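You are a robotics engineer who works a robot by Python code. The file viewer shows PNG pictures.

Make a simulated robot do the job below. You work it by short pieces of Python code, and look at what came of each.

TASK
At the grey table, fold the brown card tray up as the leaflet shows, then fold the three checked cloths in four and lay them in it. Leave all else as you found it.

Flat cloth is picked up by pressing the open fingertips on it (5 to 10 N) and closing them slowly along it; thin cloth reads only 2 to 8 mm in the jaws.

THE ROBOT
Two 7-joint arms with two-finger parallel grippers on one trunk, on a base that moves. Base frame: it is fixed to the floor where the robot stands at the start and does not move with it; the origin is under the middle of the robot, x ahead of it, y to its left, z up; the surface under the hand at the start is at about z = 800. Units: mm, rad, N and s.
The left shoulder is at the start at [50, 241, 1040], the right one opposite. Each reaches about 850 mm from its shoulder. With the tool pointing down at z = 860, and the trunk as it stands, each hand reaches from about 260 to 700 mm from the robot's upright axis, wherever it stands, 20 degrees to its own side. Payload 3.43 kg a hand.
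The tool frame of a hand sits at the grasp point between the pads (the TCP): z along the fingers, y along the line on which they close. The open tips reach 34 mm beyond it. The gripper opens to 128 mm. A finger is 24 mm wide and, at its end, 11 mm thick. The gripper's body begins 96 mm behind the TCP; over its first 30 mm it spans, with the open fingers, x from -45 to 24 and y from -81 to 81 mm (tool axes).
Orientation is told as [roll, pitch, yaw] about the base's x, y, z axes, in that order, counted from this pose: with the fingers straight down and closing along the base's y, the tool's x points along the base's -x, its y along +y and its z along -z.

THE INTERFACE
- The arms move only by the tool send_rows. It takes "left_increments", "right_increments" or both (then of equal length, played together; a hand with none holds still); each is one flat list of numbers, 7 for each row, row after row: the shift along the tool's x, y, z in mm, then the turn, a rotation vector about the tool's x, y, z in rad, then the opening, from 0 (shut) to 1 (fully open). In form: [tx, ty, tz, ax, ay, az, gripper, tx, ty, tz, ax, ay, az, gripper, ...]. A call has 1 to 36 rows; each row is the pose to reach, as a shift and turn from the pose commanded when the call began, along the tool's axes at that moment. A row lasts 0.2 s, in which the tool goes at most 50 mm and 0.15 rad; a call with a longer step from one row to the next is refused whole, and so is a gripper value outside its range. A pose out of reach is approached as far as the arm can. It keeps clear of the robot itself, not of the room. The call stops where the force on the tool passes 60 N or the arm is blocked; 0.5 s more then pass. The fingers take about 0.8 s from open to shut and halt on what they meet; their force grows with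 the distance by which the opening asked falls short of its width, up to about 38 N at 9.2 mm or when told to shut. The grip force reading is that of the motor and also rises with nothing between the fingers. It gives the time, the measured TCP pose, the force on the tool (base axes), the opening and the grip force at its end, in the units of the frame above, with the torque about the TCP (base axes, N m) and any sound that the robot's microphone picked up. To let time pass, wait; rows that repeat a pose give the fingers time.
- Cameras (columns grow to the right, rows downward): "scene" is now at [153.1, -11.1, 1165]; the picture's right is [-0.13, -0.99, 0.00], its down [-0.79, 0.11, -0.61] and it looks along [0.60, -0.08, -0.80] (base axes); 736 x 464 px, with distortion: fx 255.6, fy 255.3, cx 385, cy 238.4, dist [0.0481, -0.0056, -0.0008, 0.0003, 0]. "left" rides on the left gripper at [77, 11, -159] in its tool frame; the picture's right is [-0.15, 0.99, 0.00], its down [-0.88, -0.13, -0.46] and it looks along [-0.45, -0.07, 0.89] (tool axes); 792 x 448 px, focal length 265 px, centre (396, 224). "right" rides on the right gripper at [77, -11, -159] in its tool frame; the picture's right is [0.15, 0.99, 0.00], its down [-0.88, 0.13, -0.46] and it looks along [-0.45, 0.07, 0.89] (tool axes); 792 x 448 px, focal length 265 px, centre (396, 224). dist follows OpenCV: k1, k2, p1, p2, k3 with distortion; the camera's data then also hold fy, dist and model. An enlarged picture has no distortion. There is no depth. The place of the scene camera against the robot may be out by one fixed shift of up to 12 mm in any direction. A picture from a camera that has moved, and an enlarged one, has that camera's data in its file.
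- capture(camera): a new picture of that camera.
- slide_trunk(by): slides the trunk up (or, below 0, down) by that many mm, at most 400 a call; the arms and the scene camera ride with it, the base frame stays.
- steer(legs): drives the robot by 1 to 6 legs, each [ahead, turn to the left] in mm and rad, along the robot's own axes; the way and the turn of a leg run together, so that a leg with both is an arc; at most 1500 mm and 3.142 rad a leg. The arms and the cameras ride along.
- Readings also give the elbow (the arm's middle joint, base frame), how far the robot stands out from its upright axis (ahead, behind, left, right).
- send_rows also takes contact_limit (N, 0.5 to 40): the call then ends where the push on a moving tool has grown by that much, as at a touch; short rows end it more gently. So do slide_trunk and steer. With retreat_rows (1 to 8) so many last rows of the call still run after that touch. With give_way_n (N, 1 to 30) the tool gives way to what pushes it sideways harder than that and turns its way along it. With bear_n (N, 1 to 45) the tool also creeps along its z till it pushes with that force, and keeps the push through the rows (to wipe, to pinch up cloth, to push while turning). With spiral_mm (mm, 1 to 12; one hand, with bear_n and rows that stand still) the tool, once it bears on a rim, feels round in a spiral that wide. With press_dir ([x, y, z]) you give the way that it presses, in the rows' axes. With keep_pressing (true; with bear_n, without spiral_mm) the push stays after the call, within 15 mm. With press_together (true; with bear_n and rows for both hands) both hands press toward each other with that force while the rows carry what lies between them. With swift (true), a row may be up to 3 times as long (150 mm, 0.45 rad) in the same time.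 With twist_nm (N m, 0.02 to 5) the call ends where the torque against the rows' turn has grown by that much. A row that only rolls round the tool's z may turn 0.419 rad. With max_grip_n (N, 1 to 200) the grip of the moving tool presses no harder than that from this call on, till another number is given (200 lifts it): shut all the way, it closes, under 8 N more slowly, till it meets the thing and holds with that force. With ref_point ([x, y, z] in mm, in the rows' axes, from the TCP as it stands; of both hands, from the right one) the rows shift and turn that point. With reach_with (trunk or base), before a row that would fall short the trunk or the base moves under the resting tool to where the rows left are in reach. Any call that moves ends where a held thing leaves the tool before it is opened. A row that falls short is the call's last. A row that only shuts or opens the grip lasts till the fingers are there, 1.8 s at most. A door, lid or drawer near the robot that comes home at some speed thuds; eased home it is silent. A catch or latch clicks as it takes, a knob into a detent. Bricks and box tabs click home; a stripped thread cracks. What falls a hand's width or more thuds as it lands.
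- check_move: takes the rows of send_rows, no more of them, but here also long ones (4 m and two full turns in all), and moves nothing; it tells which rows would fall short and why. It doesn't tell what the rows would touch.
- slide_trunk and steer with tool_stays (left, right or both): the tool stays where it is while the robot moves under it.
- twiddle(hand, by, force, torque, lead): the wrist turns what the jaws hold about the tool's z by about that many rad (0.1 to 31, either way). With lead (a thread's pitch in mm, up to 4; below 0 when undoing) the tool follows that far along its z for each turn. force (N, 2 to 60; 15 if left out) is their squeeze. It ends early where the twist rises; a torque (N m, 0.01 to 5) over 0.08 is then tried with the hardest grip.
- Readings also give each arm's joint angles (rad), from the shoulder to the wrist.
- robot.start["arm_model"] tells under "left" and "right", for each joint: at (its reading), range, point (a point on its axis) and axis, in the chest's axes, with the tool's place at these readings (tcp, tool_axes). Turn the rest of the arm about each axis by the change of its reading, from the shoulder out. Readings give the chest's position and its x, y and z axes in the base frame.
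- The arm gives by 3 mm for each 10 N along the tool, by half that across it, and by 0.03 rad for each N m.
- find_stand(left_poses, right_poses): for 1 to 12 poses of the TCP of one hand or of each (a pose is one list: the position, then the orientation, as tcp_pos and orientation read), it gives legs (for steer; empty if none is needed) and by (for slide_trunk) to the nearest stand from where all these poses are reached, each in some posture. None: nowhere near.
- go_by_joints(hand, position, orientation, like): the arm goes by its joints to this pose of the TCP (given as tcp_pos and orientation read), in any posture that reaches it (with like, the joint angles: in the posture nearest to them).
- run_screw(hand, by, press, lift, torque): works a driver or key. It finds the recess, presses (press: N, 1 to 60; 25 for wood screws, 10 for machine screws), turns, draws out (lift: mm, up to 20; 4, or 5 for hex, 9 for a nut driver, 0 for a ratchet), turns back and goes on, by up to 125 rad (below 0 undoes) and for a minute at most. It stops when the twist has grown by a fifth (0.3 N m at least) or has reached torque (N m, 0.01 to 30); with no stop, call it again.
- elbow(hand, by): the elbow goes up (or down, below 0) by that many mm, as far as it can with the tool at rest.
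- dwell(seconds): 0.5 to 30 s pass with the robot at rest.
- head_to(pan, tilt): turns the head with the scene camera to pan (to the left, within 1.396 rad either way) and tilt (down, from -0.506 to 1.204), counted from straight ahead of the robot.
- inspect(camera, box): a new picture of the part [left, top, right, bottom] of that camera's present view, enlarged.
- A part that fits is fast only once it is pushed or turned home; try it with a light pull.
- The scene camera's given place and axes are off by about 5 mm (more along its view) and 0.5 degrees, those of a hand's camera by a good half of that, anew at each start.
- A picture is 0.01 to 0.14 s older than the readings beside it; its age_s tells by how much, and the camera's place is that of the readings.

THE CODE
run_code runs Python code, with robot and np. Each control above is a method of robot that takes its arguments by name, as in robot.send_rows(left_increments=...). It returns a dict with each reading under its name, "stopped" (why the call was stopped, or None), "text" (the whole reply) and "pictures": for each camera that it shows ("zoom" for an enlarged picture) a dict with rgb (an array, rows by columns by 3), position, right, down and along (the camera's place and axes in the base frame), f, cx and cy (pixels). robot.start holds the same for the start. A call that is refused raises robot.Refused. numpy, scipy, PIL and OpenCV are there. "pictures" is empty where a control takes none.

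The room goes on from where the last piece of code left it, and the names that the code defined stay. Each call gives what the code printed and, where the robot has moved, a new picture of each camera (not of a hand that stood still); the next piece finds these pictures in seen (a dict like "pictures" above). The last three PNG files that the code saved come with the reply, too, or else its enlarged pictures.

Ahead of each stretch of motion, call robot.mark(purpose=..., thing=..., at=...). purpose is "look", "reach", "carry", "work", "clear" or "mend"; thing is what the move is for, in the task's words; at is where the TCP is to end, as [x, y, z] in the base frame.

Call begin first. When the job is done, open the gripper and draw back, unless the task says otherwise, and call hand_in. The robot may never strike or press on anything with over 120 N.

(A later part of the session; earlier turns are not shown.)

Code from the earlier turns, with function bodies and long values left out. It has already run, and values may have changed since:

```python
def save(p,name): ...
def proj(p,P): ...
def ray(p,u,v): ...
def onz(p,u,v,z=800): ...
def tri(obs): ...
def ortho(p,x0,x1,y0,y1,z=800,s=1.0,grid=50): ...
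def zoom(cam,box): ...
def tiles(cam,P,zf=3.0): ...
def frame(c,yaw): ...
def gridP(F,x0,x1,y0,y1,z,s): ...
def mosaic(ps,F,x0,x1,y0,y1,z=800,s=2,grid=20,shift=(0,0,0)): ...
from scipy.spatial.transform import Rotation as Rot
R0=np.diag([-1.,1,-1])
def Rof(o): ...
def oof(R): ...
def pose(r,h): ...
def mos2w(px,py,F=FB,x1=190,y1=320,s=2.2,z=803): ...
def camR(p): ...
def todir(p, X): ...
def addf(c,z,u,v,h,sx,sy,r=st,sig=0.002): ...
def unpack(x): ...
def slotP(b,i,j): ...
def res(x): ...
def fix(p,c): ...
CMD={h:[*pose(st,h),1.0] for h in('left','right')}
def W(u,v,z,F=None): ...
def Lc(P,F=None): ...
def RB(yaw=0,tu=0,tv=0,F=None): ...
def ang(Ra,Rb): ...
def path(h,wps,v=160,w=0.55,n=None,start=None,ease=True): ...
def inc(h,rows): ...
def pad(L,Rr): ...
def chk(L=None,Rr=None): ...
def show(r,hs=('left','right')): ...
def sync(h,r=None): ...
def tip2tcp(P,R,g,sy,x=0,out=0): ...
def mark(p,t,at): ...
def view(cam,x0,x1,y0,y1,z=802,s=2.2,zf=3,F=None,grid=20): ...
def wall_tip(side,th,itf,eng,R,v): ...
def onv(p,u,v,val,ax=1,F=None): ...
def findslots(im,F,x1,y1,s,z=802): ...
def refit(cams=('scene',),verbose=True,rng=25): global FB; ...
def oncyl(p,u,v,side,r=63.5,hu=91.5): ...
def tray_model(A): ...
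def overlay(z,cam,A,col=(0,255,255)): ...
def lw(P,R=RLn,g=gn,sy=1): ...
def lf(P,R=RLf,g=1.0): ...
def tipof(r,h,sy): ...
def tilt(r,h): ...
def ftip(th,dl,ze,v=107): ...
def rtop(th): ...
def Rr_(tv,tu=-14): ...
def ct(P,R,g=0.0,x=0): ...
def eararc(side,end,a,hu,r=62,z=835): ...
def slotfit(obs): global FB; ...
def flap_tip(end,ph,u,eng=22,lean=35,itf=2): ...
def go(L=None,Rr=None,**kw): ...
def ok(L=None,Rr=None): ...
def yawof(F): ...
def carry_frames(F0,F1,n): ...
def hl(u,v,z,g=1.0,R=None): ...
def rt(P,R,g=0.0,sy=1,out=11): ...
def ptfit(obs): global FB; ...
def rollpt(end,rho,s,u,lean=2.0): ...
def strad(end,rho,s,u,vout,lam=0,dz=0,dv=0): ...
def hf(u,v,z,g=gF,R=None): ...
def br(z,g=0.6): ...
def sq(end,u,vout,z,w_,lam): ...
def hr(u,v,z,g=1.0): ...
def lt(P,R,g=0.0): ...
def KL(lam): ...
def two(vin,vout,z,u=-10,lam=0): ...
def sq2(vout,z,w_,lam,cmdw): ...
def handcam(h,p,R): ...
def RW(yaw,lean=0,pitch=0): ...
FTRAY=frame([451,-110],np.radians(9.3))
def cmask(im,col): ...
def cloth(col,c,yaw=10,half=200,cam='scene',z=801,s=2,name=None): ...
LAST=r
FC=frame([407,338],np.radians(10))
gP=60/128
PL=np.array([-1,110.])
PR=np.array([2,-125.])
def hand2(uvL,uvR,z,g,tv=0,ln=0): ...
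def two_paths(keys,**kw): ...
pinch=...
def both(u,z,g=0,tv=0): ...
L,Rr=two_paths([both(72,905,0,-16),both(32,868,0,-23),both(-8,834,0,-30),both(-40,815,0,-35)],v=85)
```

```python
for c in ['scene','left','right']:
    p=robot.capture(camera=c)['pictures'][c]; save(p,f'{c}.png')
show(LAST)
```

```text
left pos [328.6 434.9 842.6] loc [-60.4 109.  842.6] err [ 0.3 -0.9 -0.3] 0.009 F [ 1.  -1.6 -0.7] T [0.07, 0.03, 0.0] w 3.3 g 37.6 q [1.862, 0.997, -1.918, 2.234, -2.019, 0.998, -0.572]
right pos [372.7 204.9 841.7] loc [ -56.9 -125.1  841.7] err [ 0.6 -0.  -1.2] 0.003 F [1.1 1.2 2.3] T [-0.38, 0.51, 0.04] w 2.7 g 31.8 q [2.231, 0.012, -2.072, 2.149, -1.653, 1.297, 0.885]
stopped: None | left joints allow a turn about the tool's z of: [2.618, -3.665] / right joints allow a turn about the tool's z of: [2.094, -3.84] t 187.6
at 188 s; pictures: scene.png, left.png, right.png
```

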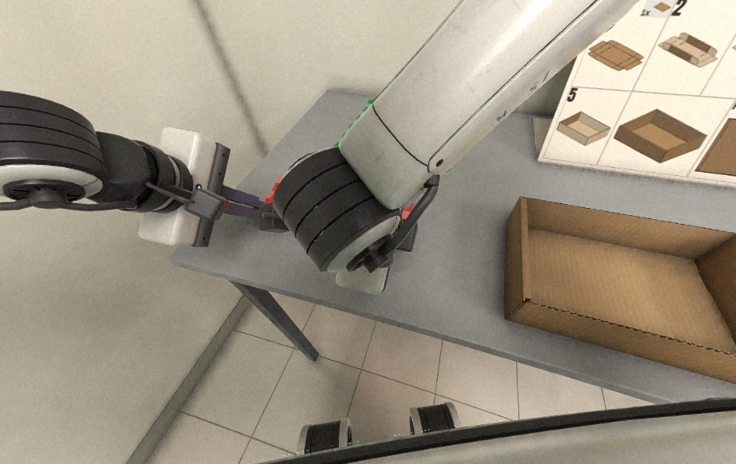

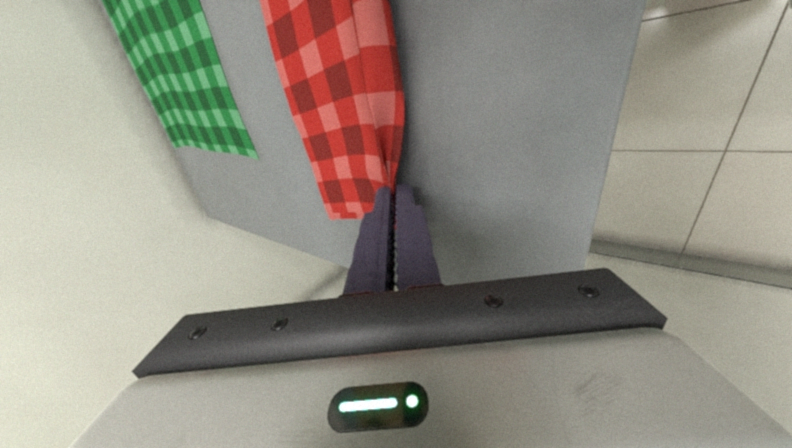

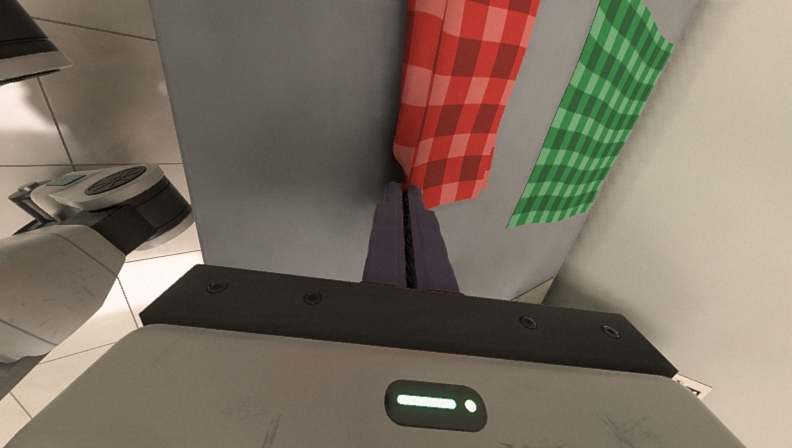

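```python
FB=FC
g=18/128
k3=(ct(W(-45,112,905),RB(105,0,-8),40/128),ct(W(-70,-128,905),RB(-75,0,-8),40/128))
A,B=two_paths([both(-47,819,g,-35),both(-74,828,g,-35)],v=60,ease=False)
A2=path('left',[both(-80,858,g,-28)[0],k3[0]],start=A[-1],v=140,n=7);B2=path('right',[both(-80,858,g,-28)[1],k3[1]],start=B[-1],v=140,n=7)
print(len(A),len(B),len(A2),len(B2))
if ok(A+A2,B+B2):
    mark('clear','red checked cloth',k3[0][0])
    r=go(A+A2,B+B2); show(r)
    save(view('left',-140,160,-200,200,803,2.2),'vl.png');save(view('right',-140,160,-200,200,803,2.2),'vr.png')
```

```text
4 4 7 7
left pos [338.7 439.  938.8] loc [-49.7 111.3 938.8] err [ 0.1 -0.7  0.1] 0.009 F [-1.  -0.2 -1. ] T [0.07, -0.13, -0.18] w 39.0 g 0.0 q [2.051, 0.677, -1.794, 1.698, -1.269, 1.485, -0.723]
right pos [355.9 199.6 937.9] loc [ -74.4 -127.4  937.9] err [ 0.3  0.6 -0.8] 0.002 F [-1.  -0.3  0.3] T [-0.06, -0.19, 0.03] w 38.7 g 0.0 q [2.176, 0.34, -1.761, 1.92, -1.157, 1.459, 0.072]
stopped: None | left joints allow a turn about the tool's z of: [2.269, -4.014] / right joints allow a turn about the tool's z of: [3.665, -3.142] t 190.5
left pos [338.7 439.  938.8] loc [-49.7 111.3 938.8] err [ 0.1 -0.7  0.1] 0.009 F [-1.  -0.2 -1. ] T [0.07, -0.13, -0.18] w 39.0 g 0.0 q [2.051, 0.677, -1.794, 1.698, -1.269, 1.485, -0.723]
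right pos [355.9 199.6 937.9] loc [ -74.4 -127.4  937.9] err [ 0.3  0.6 -0.8] 0.002 F [-1.  -0.3  0.3] T [-0.06, -0.19, 0.03] w 38.7 g 0.0 q [2.176, 0.34, -1.761, 1.92, -1.157, 1.459, 0.072]
stopped: None | left joints allow a turn about the tool's z of: [2.269, -4.014] / right joints allow a turn about the tool's z of: [3.665, -3.142] t 190.5
at 190 s; pictures: scene, right, left, vl.png, vr.png
```

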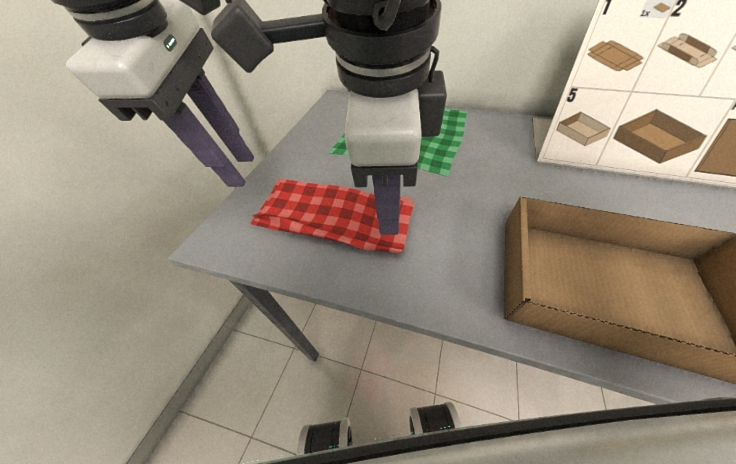

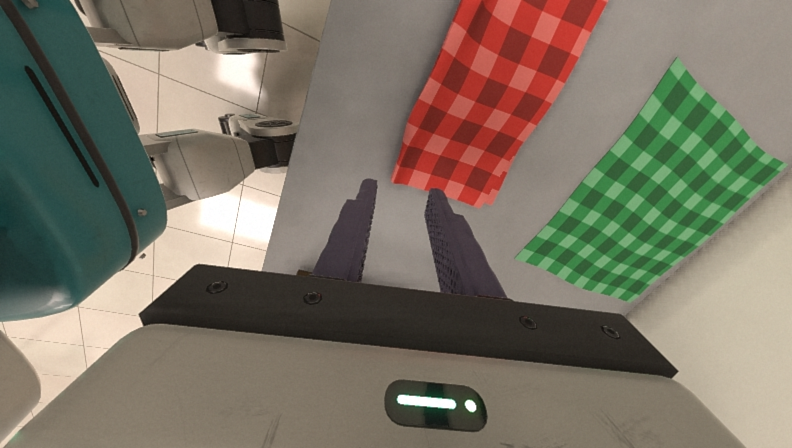

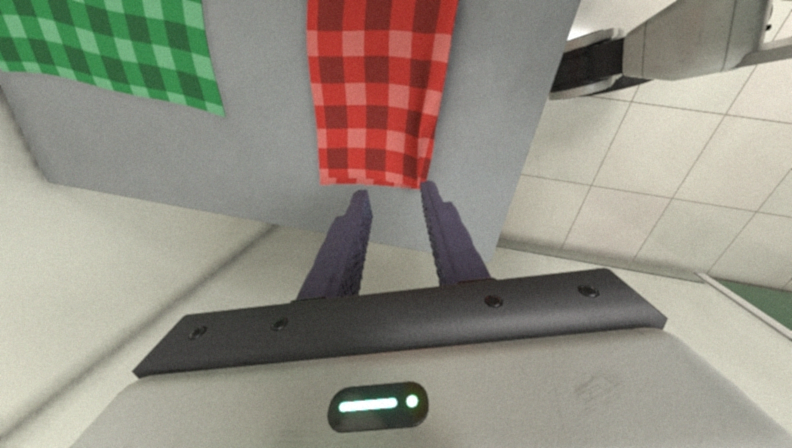

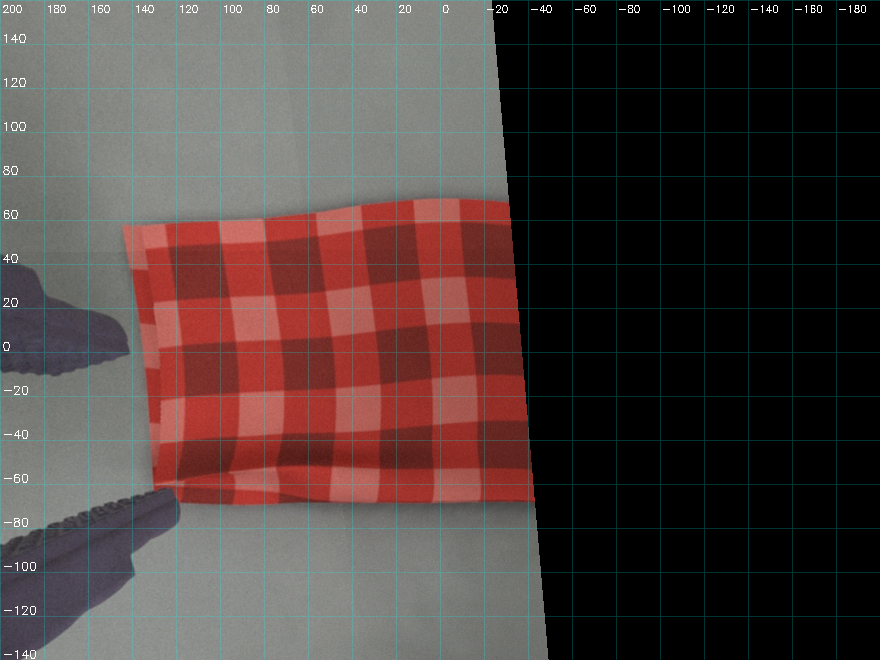

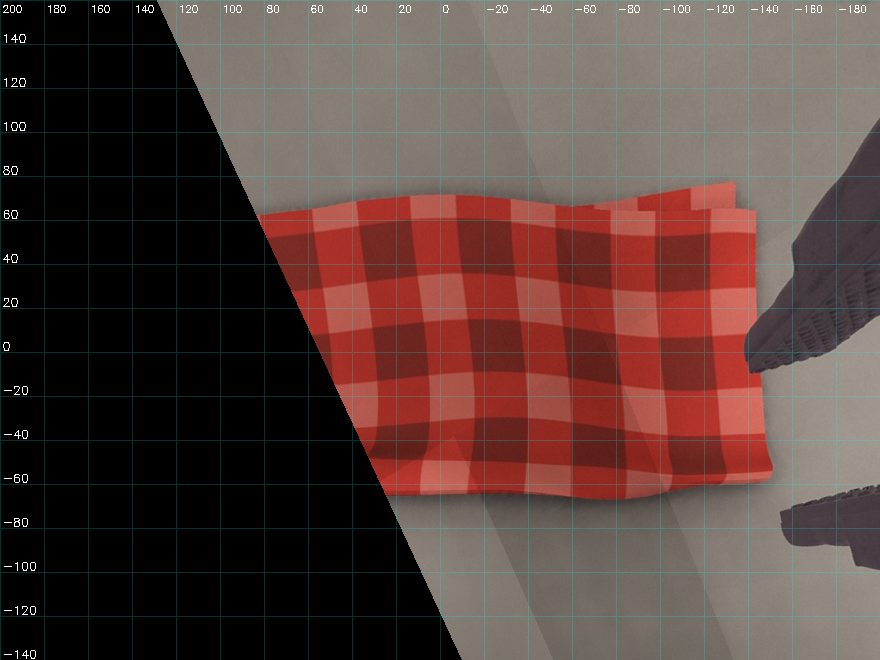

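```python
save(zoom('scene',[240,160,430,280]),'z1.png'); save(zoom('right',[370,60,600,220]),'z2.png'); save(zoom('left',[280,80,480,210]),'z3.png')
```

```text
at 190 s; pictures: z1.png, z2.png, z3.png
```

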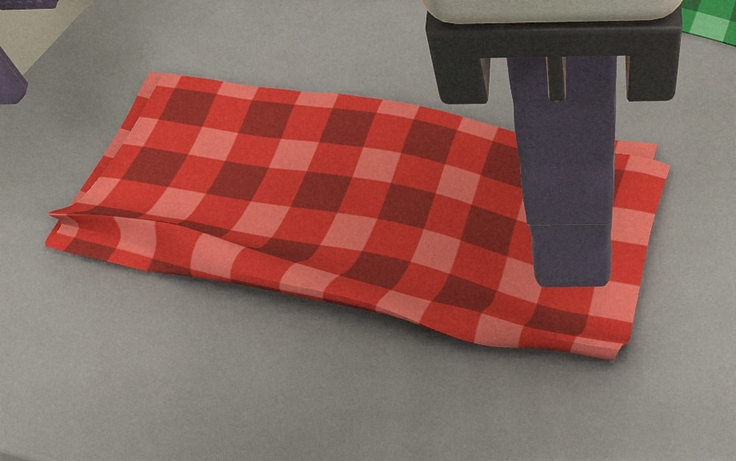

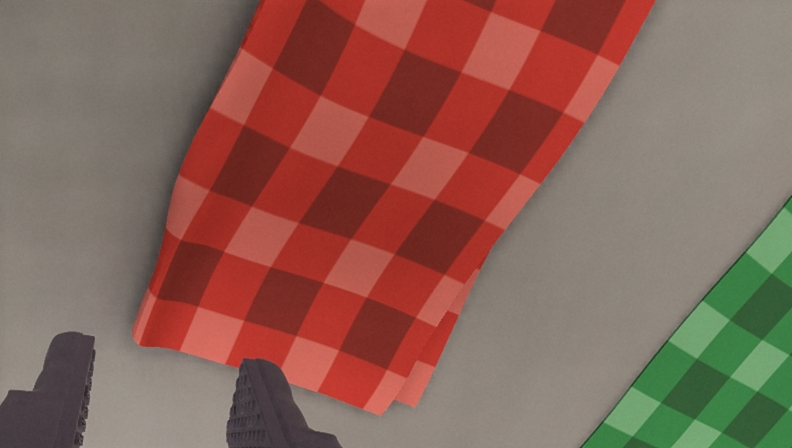

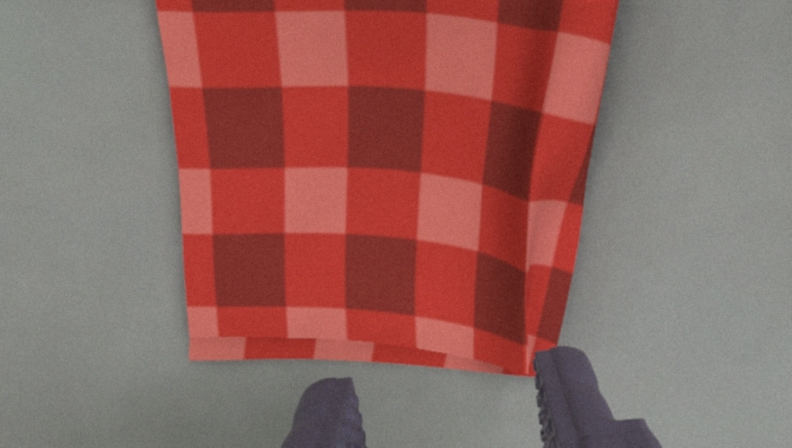

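```python
def duo(uR,uL,vR,vL,z,g,ln=8,tu=0,F=None):
    """R near (yaw 0), L far (yaw 180), leaning apart by ln; tu tilts both about u"""
    F=F or FB
    def R_(yaw,l): return F[1]@Rot.from_euler('yx',[l,tu],degrees=True).as_matrix()@Rot.from_euler('z',yaw,degrees=True).as_matrix()@R0
    return ct(W(uL,vL,z,F),R_(180,ln),g),ct(W(uR,vR,z,F),R_(0,-ln),g)
a,b=duo(-45,50,-7,-2,804,.4,8)
print(a[1][:,2],b[1][:,2])
def approach(uR,uL,ln,g=56/128):
    m=(ct(W(45,75,895),RB(150,0,4),g),ct(W(-80,-80,895),RB(-30,0,-8),g))
    return two_paths([m,duo(uR-8,uL+8,-7,-2,850,g,ln),duo(uR,uL,-7,-2,806,g,ln)],v=150)
for uR,uL,ln in[(-45,50,8),(-45,50,12),(-50,54,5),(-50,54,8),(-50,54,12)]:
    A,B=approach(uR,uL,ln); print(uR,uL,ln,len(A),ok(A,B))
```

```text
[-0.137 -0.024 -0.99 ] [ 0.137  0.024 -0.99 ]
-45 50 8 15 True
-45 50 12 15 True
-50 54 5 15 True
-50 54 8 15 True
-50 54 12 15 True
at 190 s; pictures: scene
```

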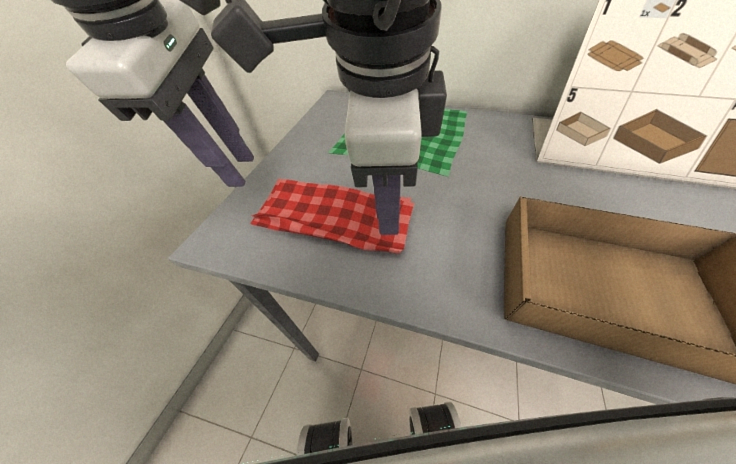

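```python
for uR,uL,ln in[(-20,20,0),(-35,35,0),(-45,45,0),(-50,54,0),(-35,35,8),(-25,25,8),(-35,35,5),(-45,50,5)]:
    A,B=approach(uR,uL,ln); print(uR,uL,ln,len(A),ok(A,B))
print(LAST['text'])
```

```text
left hand would fall short: row 12, 13 (row 12: the arm would meet the other arm; short by 15.0 mm and 0.087 rad; another posture of the arm reaches the last pose; with reach_with the robot looks for a place from which the rows are in reach)
right hand would fall short: row 12, 13 (row 12: the arm would meet the other arm; short by 12.0 mm and 0.052 rad; another posture of the arm reaches the last pose; with reach_with the robot looks for a place from which the rows are in reach)
-20 20 0 15 False
left hand would fall short: row 13 (row 13: the arm would meet the other arm; short by 11.0 mm and 0.035 rad; another posture of the arm reaches the last pose; with reach_with the robot looks for a place from which the rows are in reach)
right hand would fall short: row 12, 13 (row 12: the arm would meet the other arm; short by 11.0 mm and 0.052 rad; another posture of the arm reaches the last pose; with reach_with the robot looks for a place from which the rows are in reach)
-35 35 0 15 False
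left hand would fall short: row 12, 13 (row 12: the arm would meet the other arm; short by 5.0 mm and 0.035 rad; another posture of the arm reaches the last pose; with reach_with the robot looks for a place from which the rows are in reach)
right hand would fall short: row 13 (row 13: the arm would meet the other arm; short by 11.0 mm and 0.035 rad; the last pose is in reach with the trunk moved by 50.0 mm; with reach_with the robot looks for a place from which the rows are in reach)
-45 45 0 15 False
left hand would fall short: row 13 (row 13: the arm would meet the other arm; short by 11.0 mm and 0.035 rad; another posture of the arm reaches the last pose; with reach_with the robot looks for a place from which the rows are in reach)
right hand would fall short: row 13 (row 13: the arm would meet the other arm; short by 11.0 mm and 0.035 rad; the last pose is in reach with the trunk moved by 50.0 mm; with reach_with the robot looks for a place from which the rows are in reach)
-50 54 0 15 False
-35 35 8 15 True
-25 25 8 15 True
left hand would fall short: row 13, 14, 15 (row 13: the arm would meet the other arm; short by 18.0 mm and 0.07 rad; another posture of the arm reaches the last pose; with reach_with the robot looks for a place from which the rows are in reach)
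-35 35 5 15 False
-45 50 5 15 True
clock: 190.5
left_tcp_pos: [338.7, 439.0, 938.8]
left_orientation: [-0.138, 0.044, 2.007]
left_ft_force: [-0.9, -0.4, -1.0]
left_wrist_torque: [0.07, -0.13, -0.18]
left_width: 39.0
left_gripper_force: 0.0
left_joint angles: [2.051, 0.677, -1.794, 1.698, -1.269, 1.485, -0.723]
left_elbow: [23.0, 536.0, 1154.0]
right_tcp_pos: [355.9, 199.6, 937.9]
right_orientation: [0.136, -0.035, -1.138]
right_ft_force: [-0.9, -0.5, 0.3]
right_wrist_torque: [-0.06, -0.19, 0.03]
right_width: 38.7
right_gripper_force: 0.0
right_joint angles: [2.176, 0.34, -1.761, 1.92, -1.157, 1.459, 0.072]
right_elbow: [449.0, -78.0, 1207.0]
left joints allow a turn about the tool's z of: [2.269, -4.014]
right joints allow a turn about the tool's z of: [3.665, -3.142]
trunk travel left (down, up): [-212.0, 189.0]
robot x, y, heading: [20.3, 31.6, 0.575]
stands out: [540.0, 280.0, 490.0, 380.0]
chest position: [20.7, 32.4, 1040.5]
chest axes: [[0.8369, 0.5474, 0.0], [-0.5474, 0.8369, -0.0001], [-0.0001, 0.0001, 1.0]]
head pan, tilt: [-0.133, 0.92]
at 190 s; pictures: scene
```

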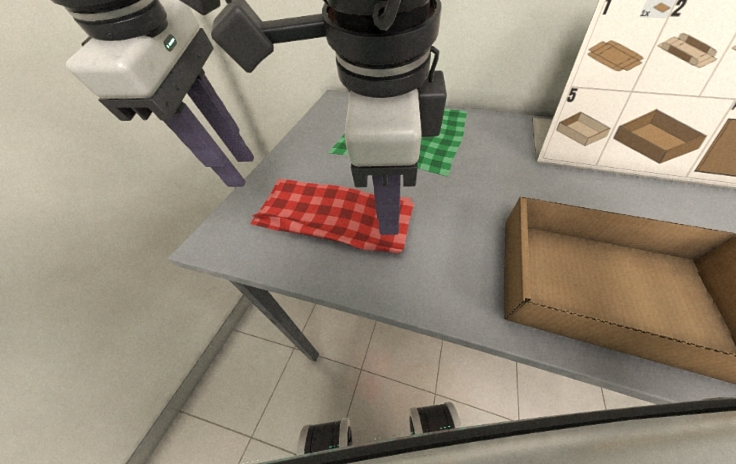

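```python
G0=60/128; UR,UL,VR,VL=-42,47,-7,-2
m=(ct(W(45,75,895),RB(150,0,4),G0),ct(W(-80,-80,895),RB(-30,0,-8),G0))
A,B=two_paths([m,duo(UR-6,UL+6,VR,VL,848,G0,8),duo(UR,UL,VR,VL,808,G0,8)],v=150)
if ok(A,B):
    mark('reach','red checked cloth',A[-1][0])
    r=go(A,B); show(r)
```

```text
left pos [459.6 344.6 842.5] loc [ 52.9  -2.6 842.5] err [ 1.3 -0.4  0.8] 0.008 F [-1.3  0.6 -1.5] T [-0.08, -0.09, -0.17] w 60.0 g 0.0 q [1.801, -0.016, -1.932, 0.881, -1.098, 1.571, 0.429]
right pos [363.  323.7 840.1] loc [-45.8  -6.4 840.1] err [ 0.8  0.7 -1.6] 0.003 F [ 0.3 -0.2  1.3] T [-0.15, 0.06, 0.06] w 60.0 g 0.1 q [1.848, -0.007, -1.789, 1.463, -1.407, 1.428, -1.302]
stopped: None | left joints allow a turn about the tool's z of: [3.491, -2.618] / right joints allow a turn about the tool's z of: [4.538, -1.571] t 194.0
left pos [459.6 344.6 842.5] loc [ 52.9  -2.6 842.5] err [ 1.3 -0.4  0.8] 0.008 F [-1.3  0.6 -1.5] T [-0.08, -0.09, -0.17] w 60.0 g 0.0 q [1.801, -0.016, -1.932, 0.881, -1.098, 1.571, 0.429]
right pos [363.  323.7 840.1] loc [-45.8  -6.4 840.1] err [ 0.8  0.7 -1.6] 0.003 F [ 0.3 -0.2  1.3] T [-0.15, 0.06, 0.06] w 60.0 g 0.1 q [1.848, -0.007, -1.789, 1.463, -1.407, 1.428, -1.302]
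stopped: None | left joints allow a turn about the tool's z of: [3.491, -2.618] / right joints allow a turn about the tool's z of: [4.538, -1.571] t 194.0
at 194 s; pictures: scene, right, left
```

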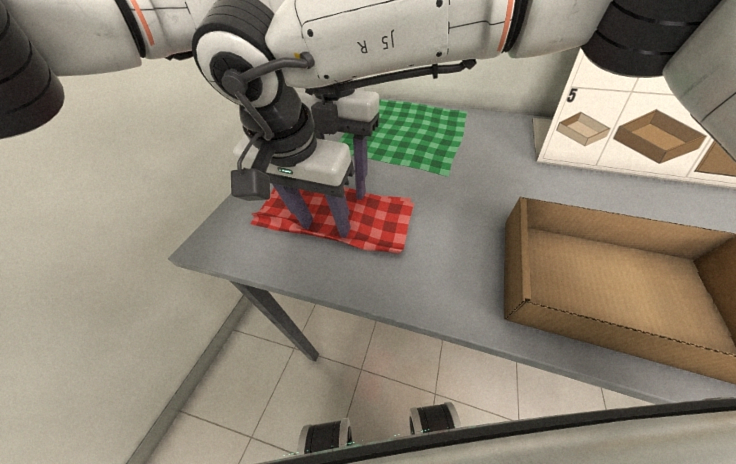

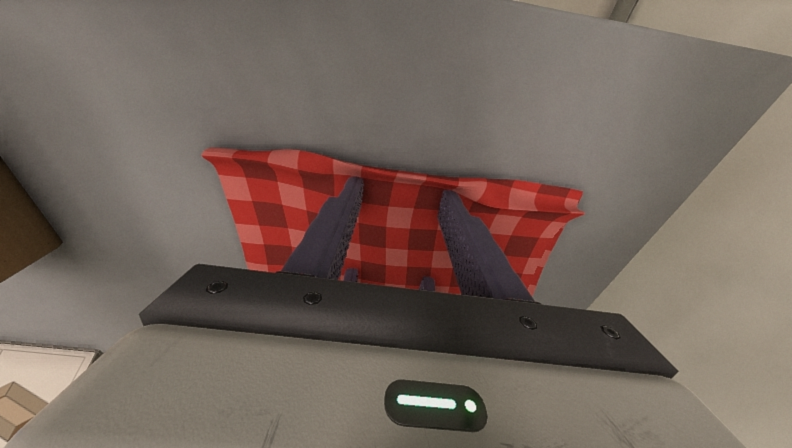

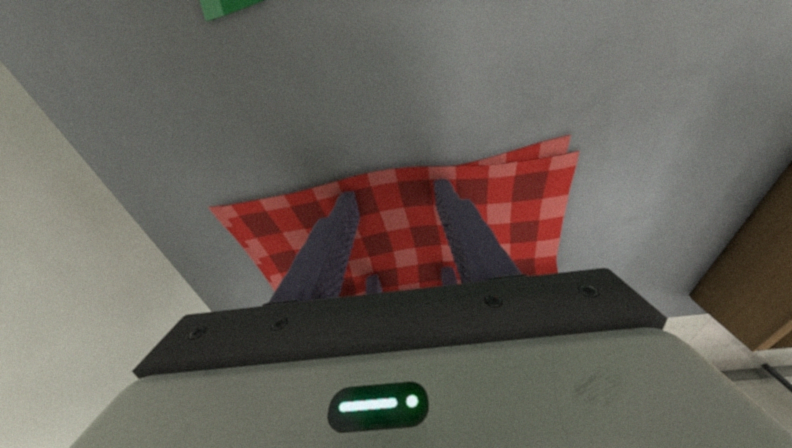

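```python
mark('work','red checked cloth',CMD['left'][0])
r=pinch(('left','right'),G0,8,5)
save(zoom('left',[180,90,620,300]),'z1.png'); save(zoom('right',[180,90,620,300]),'z2.png'); save(zoom('scene',[240,160,430,280]),'z3.png')
```

```text
left pos [457.5 345.  837.9] loc [ 50.9  -1.9 837.9] err [0. 0. 0.] 0.000 F [-3.7  1.6  7.9] T [0.29, -0.15, -0.22] w 3.9 g 38.1 q [1.796, -0.007, -1.934, 0.901, -1.107, 1.559, 0.435]
right pos [363.4 324.  836.7] loc [-45.4  -6.2 836.7] err [0. 0. 0.] 0.000 F [-0.2  0.8  7.8] T [-0.24, 0.09, 0.0] w 9.9 g 35.5 q [1.84, -0.003, -1.792, 1.468, -1.419, 1.417, -1.297]
stopped: None | left joints allow a turn about the tool's z of: [3.491, -2.618] / right joints allow a turn about the tool's z of: [4.363, -1.571] t 198.3
at 198 s; pictures: scene, right, left, z1.png, z2.png, z3.png
```

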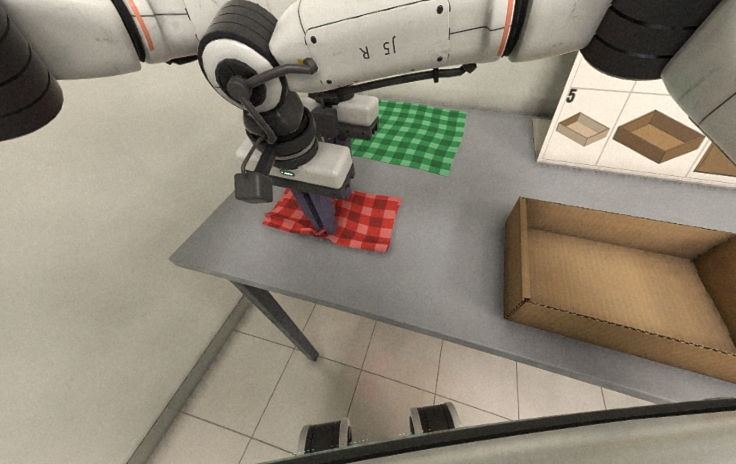

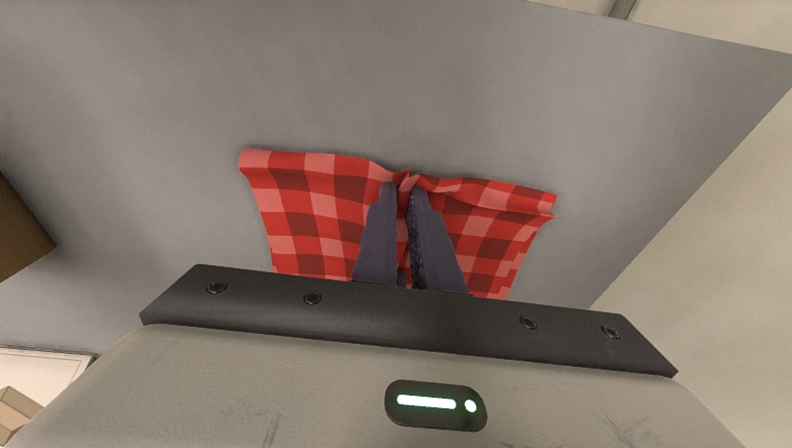

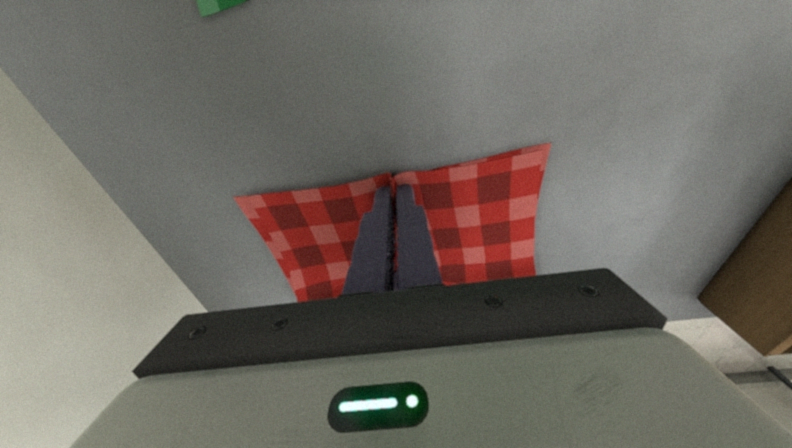

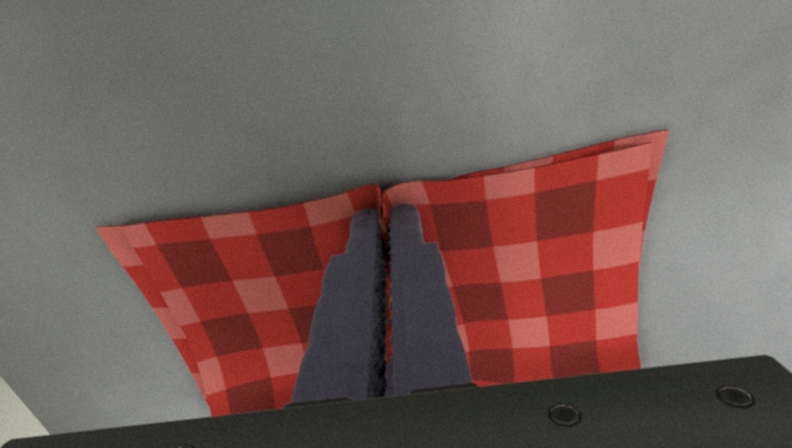

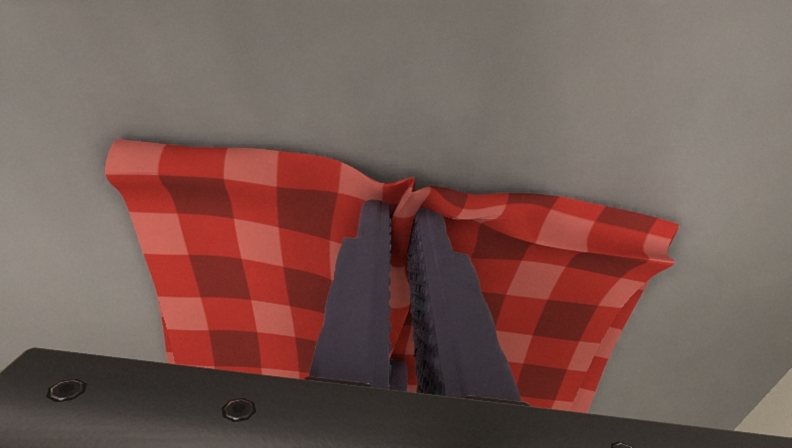

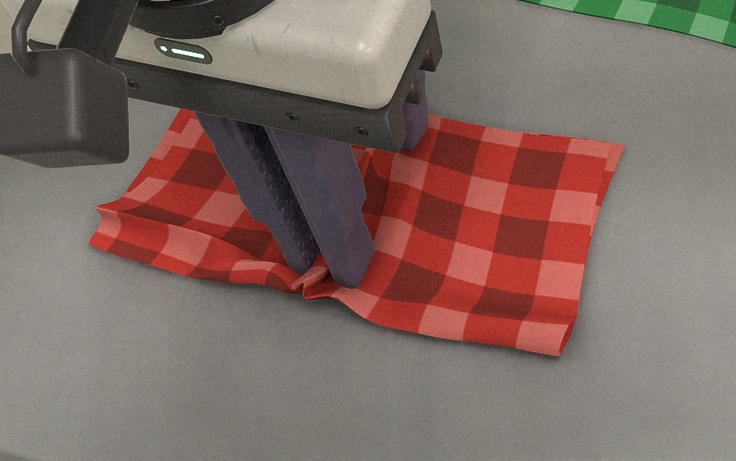

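```python
save(view('left',-20,110,-160,160,803,3.2),'vl.png');save(view('scene',-100,110,-160,160,803,3),'vs.png'); save(zoom('left',[340,150,450,212]),'z1.png')
```

```text
at 198 s; pictures: vl.png, vs.png, z1.png
```

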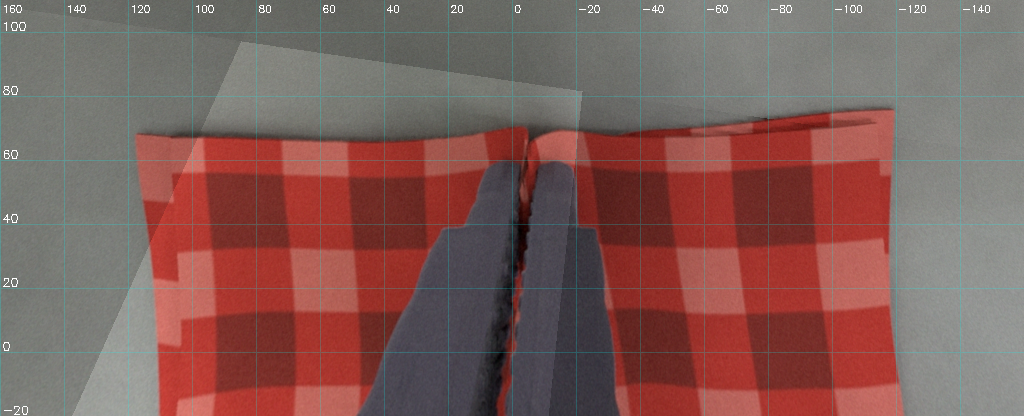

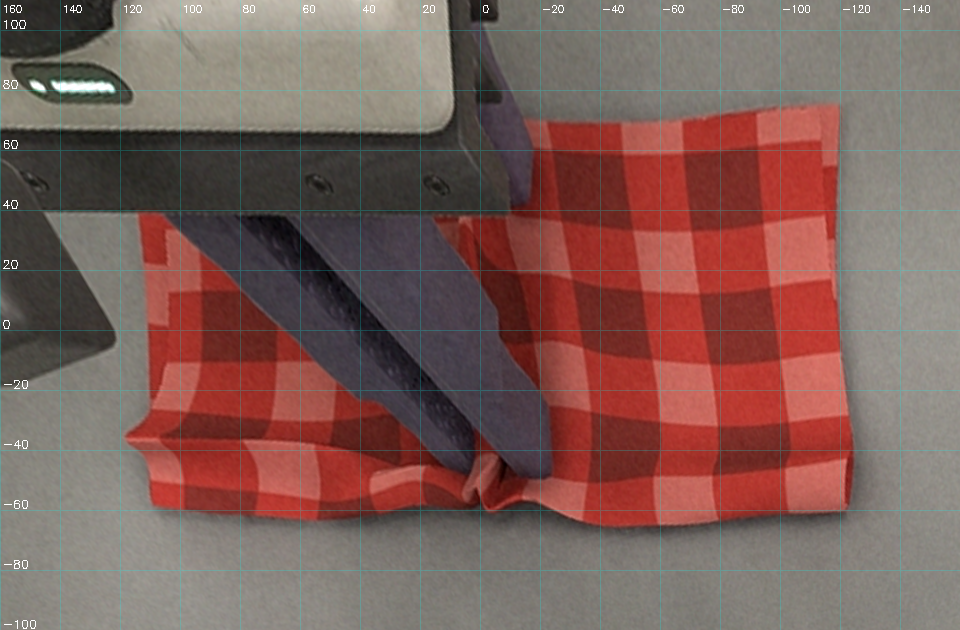

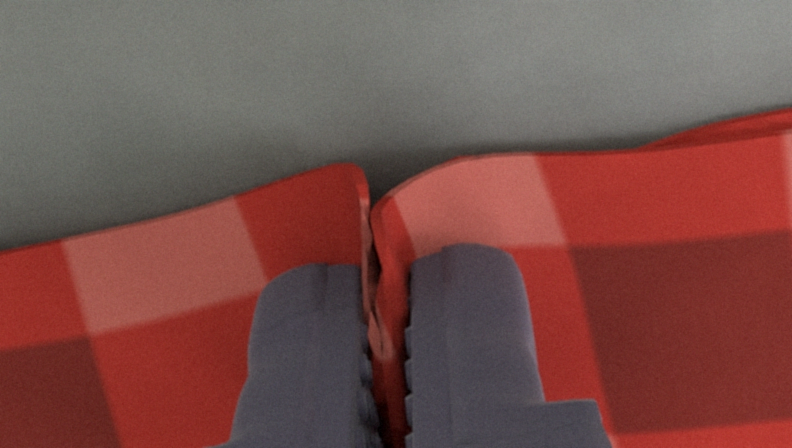

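```python
A,B=two_paths([duo(UR,UL,VR,VL,880,0,8)],v=90)
mark('work','red checked cloth',A[-1][0])
r=go(A,B); sync('left');sync('right')
save(zoom('left',[250,100,550,270]),'z1.png'); save(zoom('right',[250,100,550,270]),'z2.png'); save(zoom('scene',[220,130,430,280]),'z3.png')
```

```text
left pos [458.1 344.2 906.7] loc [ 51.4  -2.8 906.7] err [-0.2 -0.8 -7. ] 0.004 F [-1.8  0.9 -4.3] T [-0.15, -0.15, -0.1] w 3.6 g 38.2 q [1.751, -0.009, -1.553, 0.824, -1.384, 1.827, 0.454]
right pos [362.8 323.2 908.9] loc [-46.1  -6.9 908.9] err [ 0.6  0.2 -4.8] 0.007 F [ 1.5  0.4 -0.4] T [-0.26, 0.04, -0.12] w 9.6 g 33.9 q [1.941, -0.003, -1.696, 1.408, -1.321, 1.55, -1.353]
stopped: None | left joints allow a turn about the tool's z of: [3.316, -2.443] / right joints allow a turn about the tool's z of: [0.698, -1.571] t 200.6
at 201 s; pictures: scene, right, left, z1.png, z2.png, z3.png
```

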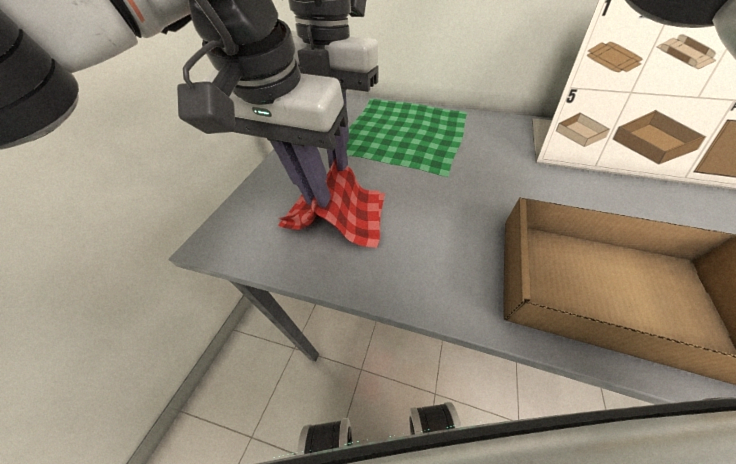

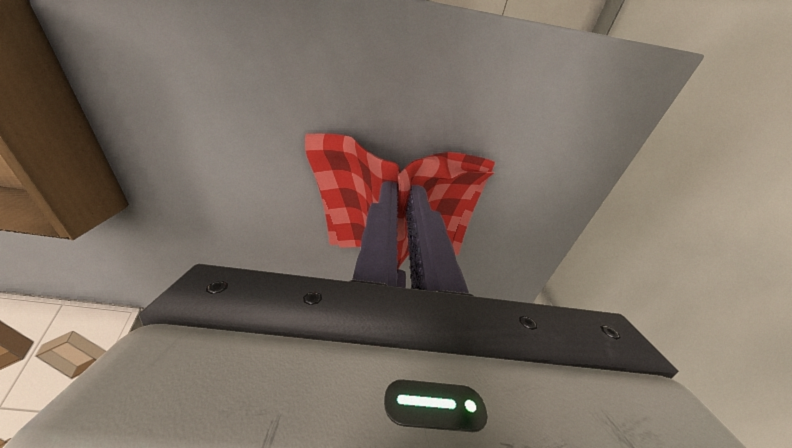

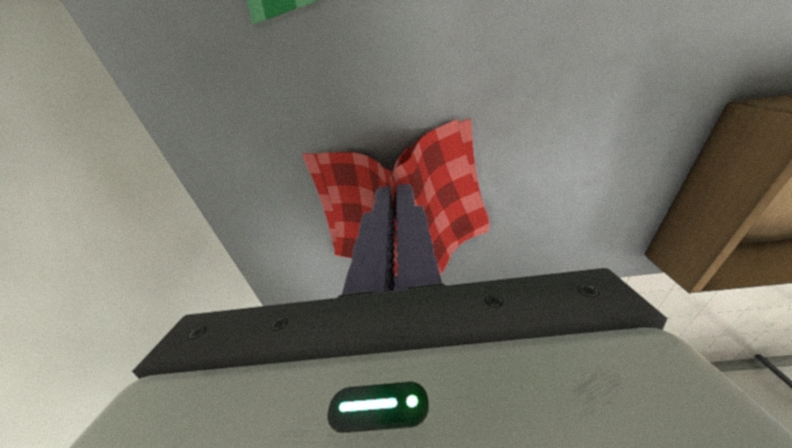

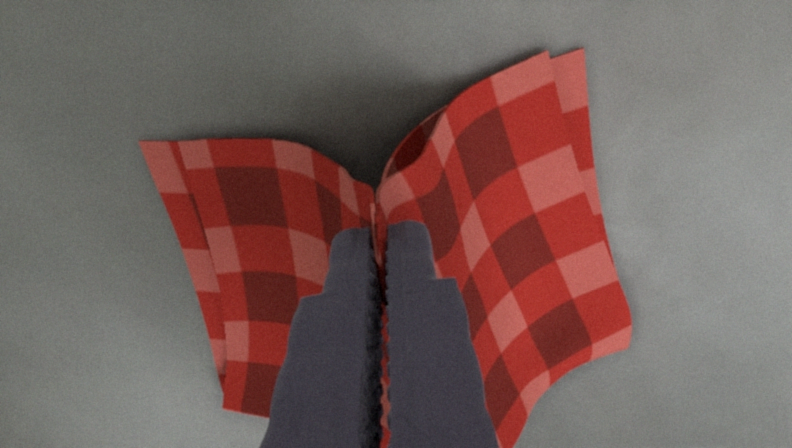

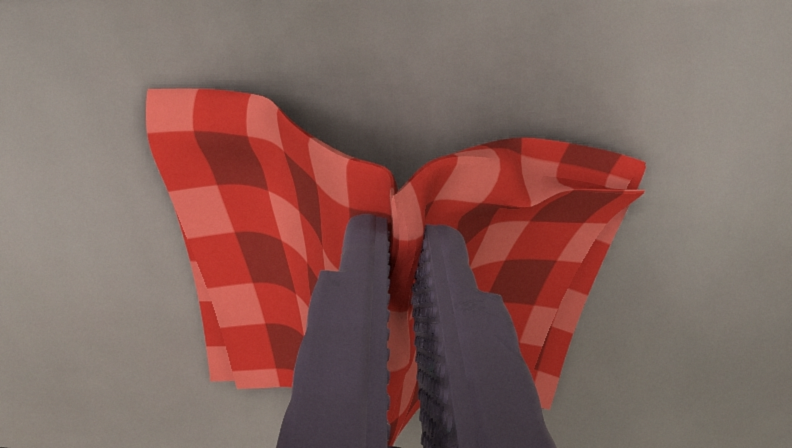

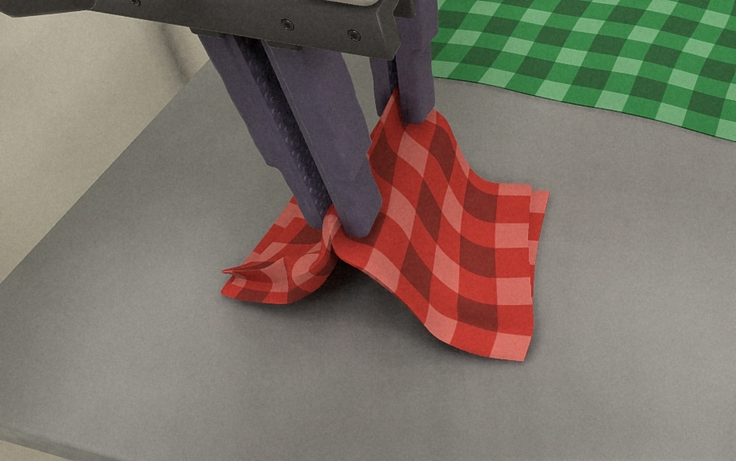

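```python
def basepose(r=None):
    r=r or LAST; return np.array(r['robot x, y, heading'],float)
def xf(rows,b0,b1):
    """rows given for base pose b1 -> same robot-relative rows at base pose b0"""
    Rz=frame([0,0],b0[2]-b1[2])[1]
    return [(Rz@(p-np.r_[b1[:2],0])+np.r_[b0[:2],0],Rz@R,g) for p,R,g in rows]
b0=basepose(); b1=np.array([b0[0],b0[1],-0.36])
def trayF(v,du=-4,dyaw=-3.5): return frame(W(du,v+4.5,0,FTRAY),yawof(FTRAY)+np.radians(dyaw))
def at_tray(v,z,g=0,tu=0): return duo(UR,UL,VR,VL,z,g,8,tu,trayF(v))
F1=frame(FC[0][:2]+[-6,-6],np.radians(14));F2=frame(FC[0][:2]+[-14,-40],np.radians(36))
A,B=two_paths([duo(UR,UL,VR,VL,935,0,8,0,F1),duo(UR,UL,VR,VL,1005,0,8,0,F2)],v=110,w=.4)
print(len(A),ok(A,B))
# whole sequence, seen from the present stand
sA=xf([A[-1]],b1,b0)[0]; sB=xf([B[-1]],b1,b0)[0]
keys=[at_tray(-85,1000),at_tray(-92,930),at_tray(-60,900,0,-8),at_tray(22,816,0,-30),at_tray(48,820,22/128,-30),at_tray(50,900,22/128,-15)]
A2=path('left',[k[0] for k in keys],start=sA,n=22);B2=path('right',[k[1] for k in keys],start=sB,n=22)
print(len(A2),len(B2)); print(ok(A+xf(A2,b0,b1),B+xf(B2,b0,b1)))
```

```text
9 True
22 22
left hand would fall short: row 13, 14, 15, 16, 17 (row 13: the arm would meet the robot's body; short by 9.0 mm and 0.07 rad; another posture of the arm reaches the last pose; with reach_with the robot looks for a place from which the rows are in reach)
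False
at 201 s; pictures: scene
```

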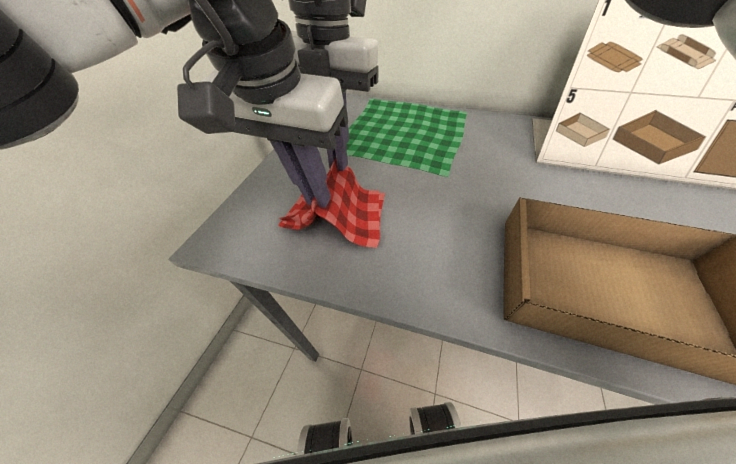

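```python
def okq(L,Rr):
    import io,contextlib
    f=io.StringIO()
    with contextlib.redirect_stdout(f): o=ok(L,Rr)
    return o if o else ' | '.join(l[:140] for l in f.getvalue().strip().split('\n'))
def drape_keys(s,zf=802.3):
    d=zf-802.3
    return [at_tray(-85*s,1000),at_tray(-92*s,930+d),at_tray(-60*s,900+d,0,-8*s),at_tray(22*s,816+d,0,-30*s),at_tray(48*s,820+d,22/128,-30*s),at_tray(50*s,900+d,22/128,-15*s)]
for s in(1,-1):
  for hd in(-.1,-.25,-.45,-.55,-.65):
    b1=np.array([b0[0],b0[1],hd]); sA=xf([A[-1]],b1,b0)[0]; sB=xf([B[-1]],b1,b0)[0]; keys=drape_keys(s)
    A2=path('left',[k[0] for k in keys],start=sA,n=25);B2=path('right',[k[1] for k in keys],start=sB,n=25)
    print(s,hd,len(A2),len(B2),okq(A+xf(A2,b0,b1),B+xf(B2,b0,b1)))
```

```text
1 -0.1 25 25 left hand would fall short: row 12, 13, 14, 15, 16, 17, 18, 19, 20, 21, 22, 23 (row 12: the arm would meet the robot's body; short by 25.0 m
1 -0.25 25 25 left hand would fall short: row 12, 13, 14, 15, 16, 17, 18, 19, 20 (row 12: joint 6 at its end (1 is at the shoulder); short by 17.0 mm and 
1 -0.45 25 25 True
1 -0.55 25 25 right hand would fall short: row 29, 30, 31 (row 29: the arm would meet the robot's body; short by 26.0 mm and 0.017 rad; the last pose is i
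1 -0.65 25 25 right hand would fall short: row 27, 28, 29, 30, 31, 32, 33, 34 (row 27: the arm would meet the robot's body; short by 3.0 mm and 0.017 rad;
-1 -0.1 25 25 left hand would fall short: row 22, 23, 24, 25, 26, 27, 28, 29, 30, 31, 32, 33, 34 (row 22: the arm would meet the robot's body; short by 19
-1 -0.25 25 25 left hand would fall short: row 25, 26, 27, 28, 29, 30, 31, 32, 33, 34 (row 25: the arm would meet the robot's body; short by 10.0 mm and 0.
-1 -0.45 25 25 left hand would fall short: row 28, 29, 30, 31 (row 28: the arm would meet the robot's body; short by 3.0 mm and 0.017 rad; no clear posture
-1 -0.55 25 25 True
-1 -0.65 25 25 True
at 201 s; pictures: scene
```

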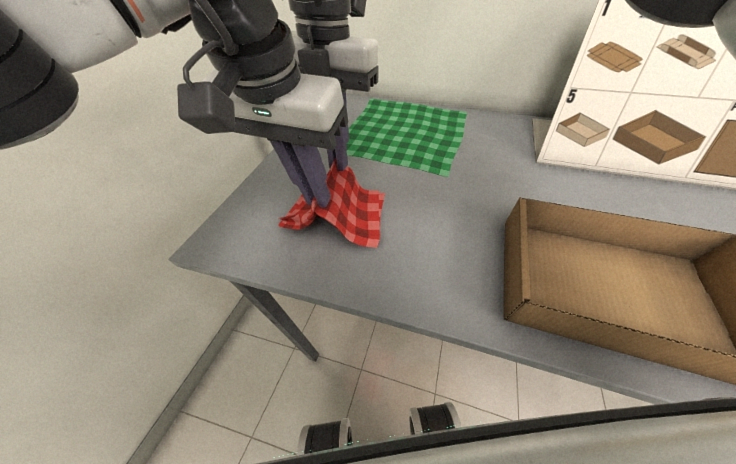

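```python
mark('carry','red checked cloth',at_tray(-85,1000)[0][0])
r=go(A,B)
save(zoom('left',[250,100,550,270]),'z1.png'); save(zoom('right',[250,100,550,270]),'z2.png'); save(zoom('scene',[200,40,480,240]),'z3.png')
```

```text
left pos [ 435.9  327.6 1039.1] loc [  26.7  -15.3 1039.1] err [-0.1  0.8  0.4] 0.002 F [-2.4 -0.3 -2.4] T [0.03, -0.15, -0.26] w 3.6 g 37.6 q [2.021, -0.042, -1.592, 0.696, -1.129, 1.977, 0.873]
right pos [ 359.5  265.1 1038.7] loc [ -59.4  -63.5 1038.7] err [0.2 0.2 0. ] 0.006 F [3.1 1.9 0.2] T [-0.31, 0.32, -0.23] w 9.6 g 34.0 q [2.1, 0.178, -1.461, 1.499, -1.187, 1.761, -1.808]
stopped: None | left joints allow a turn about the tool's z of: [3.84, -2.269] / right joints allow a turn about the tool's z of: [1.745, -1.222] t 203.0
at 204 s; pictures: scene, right, left, z1.png, z2.png, z3.png
```

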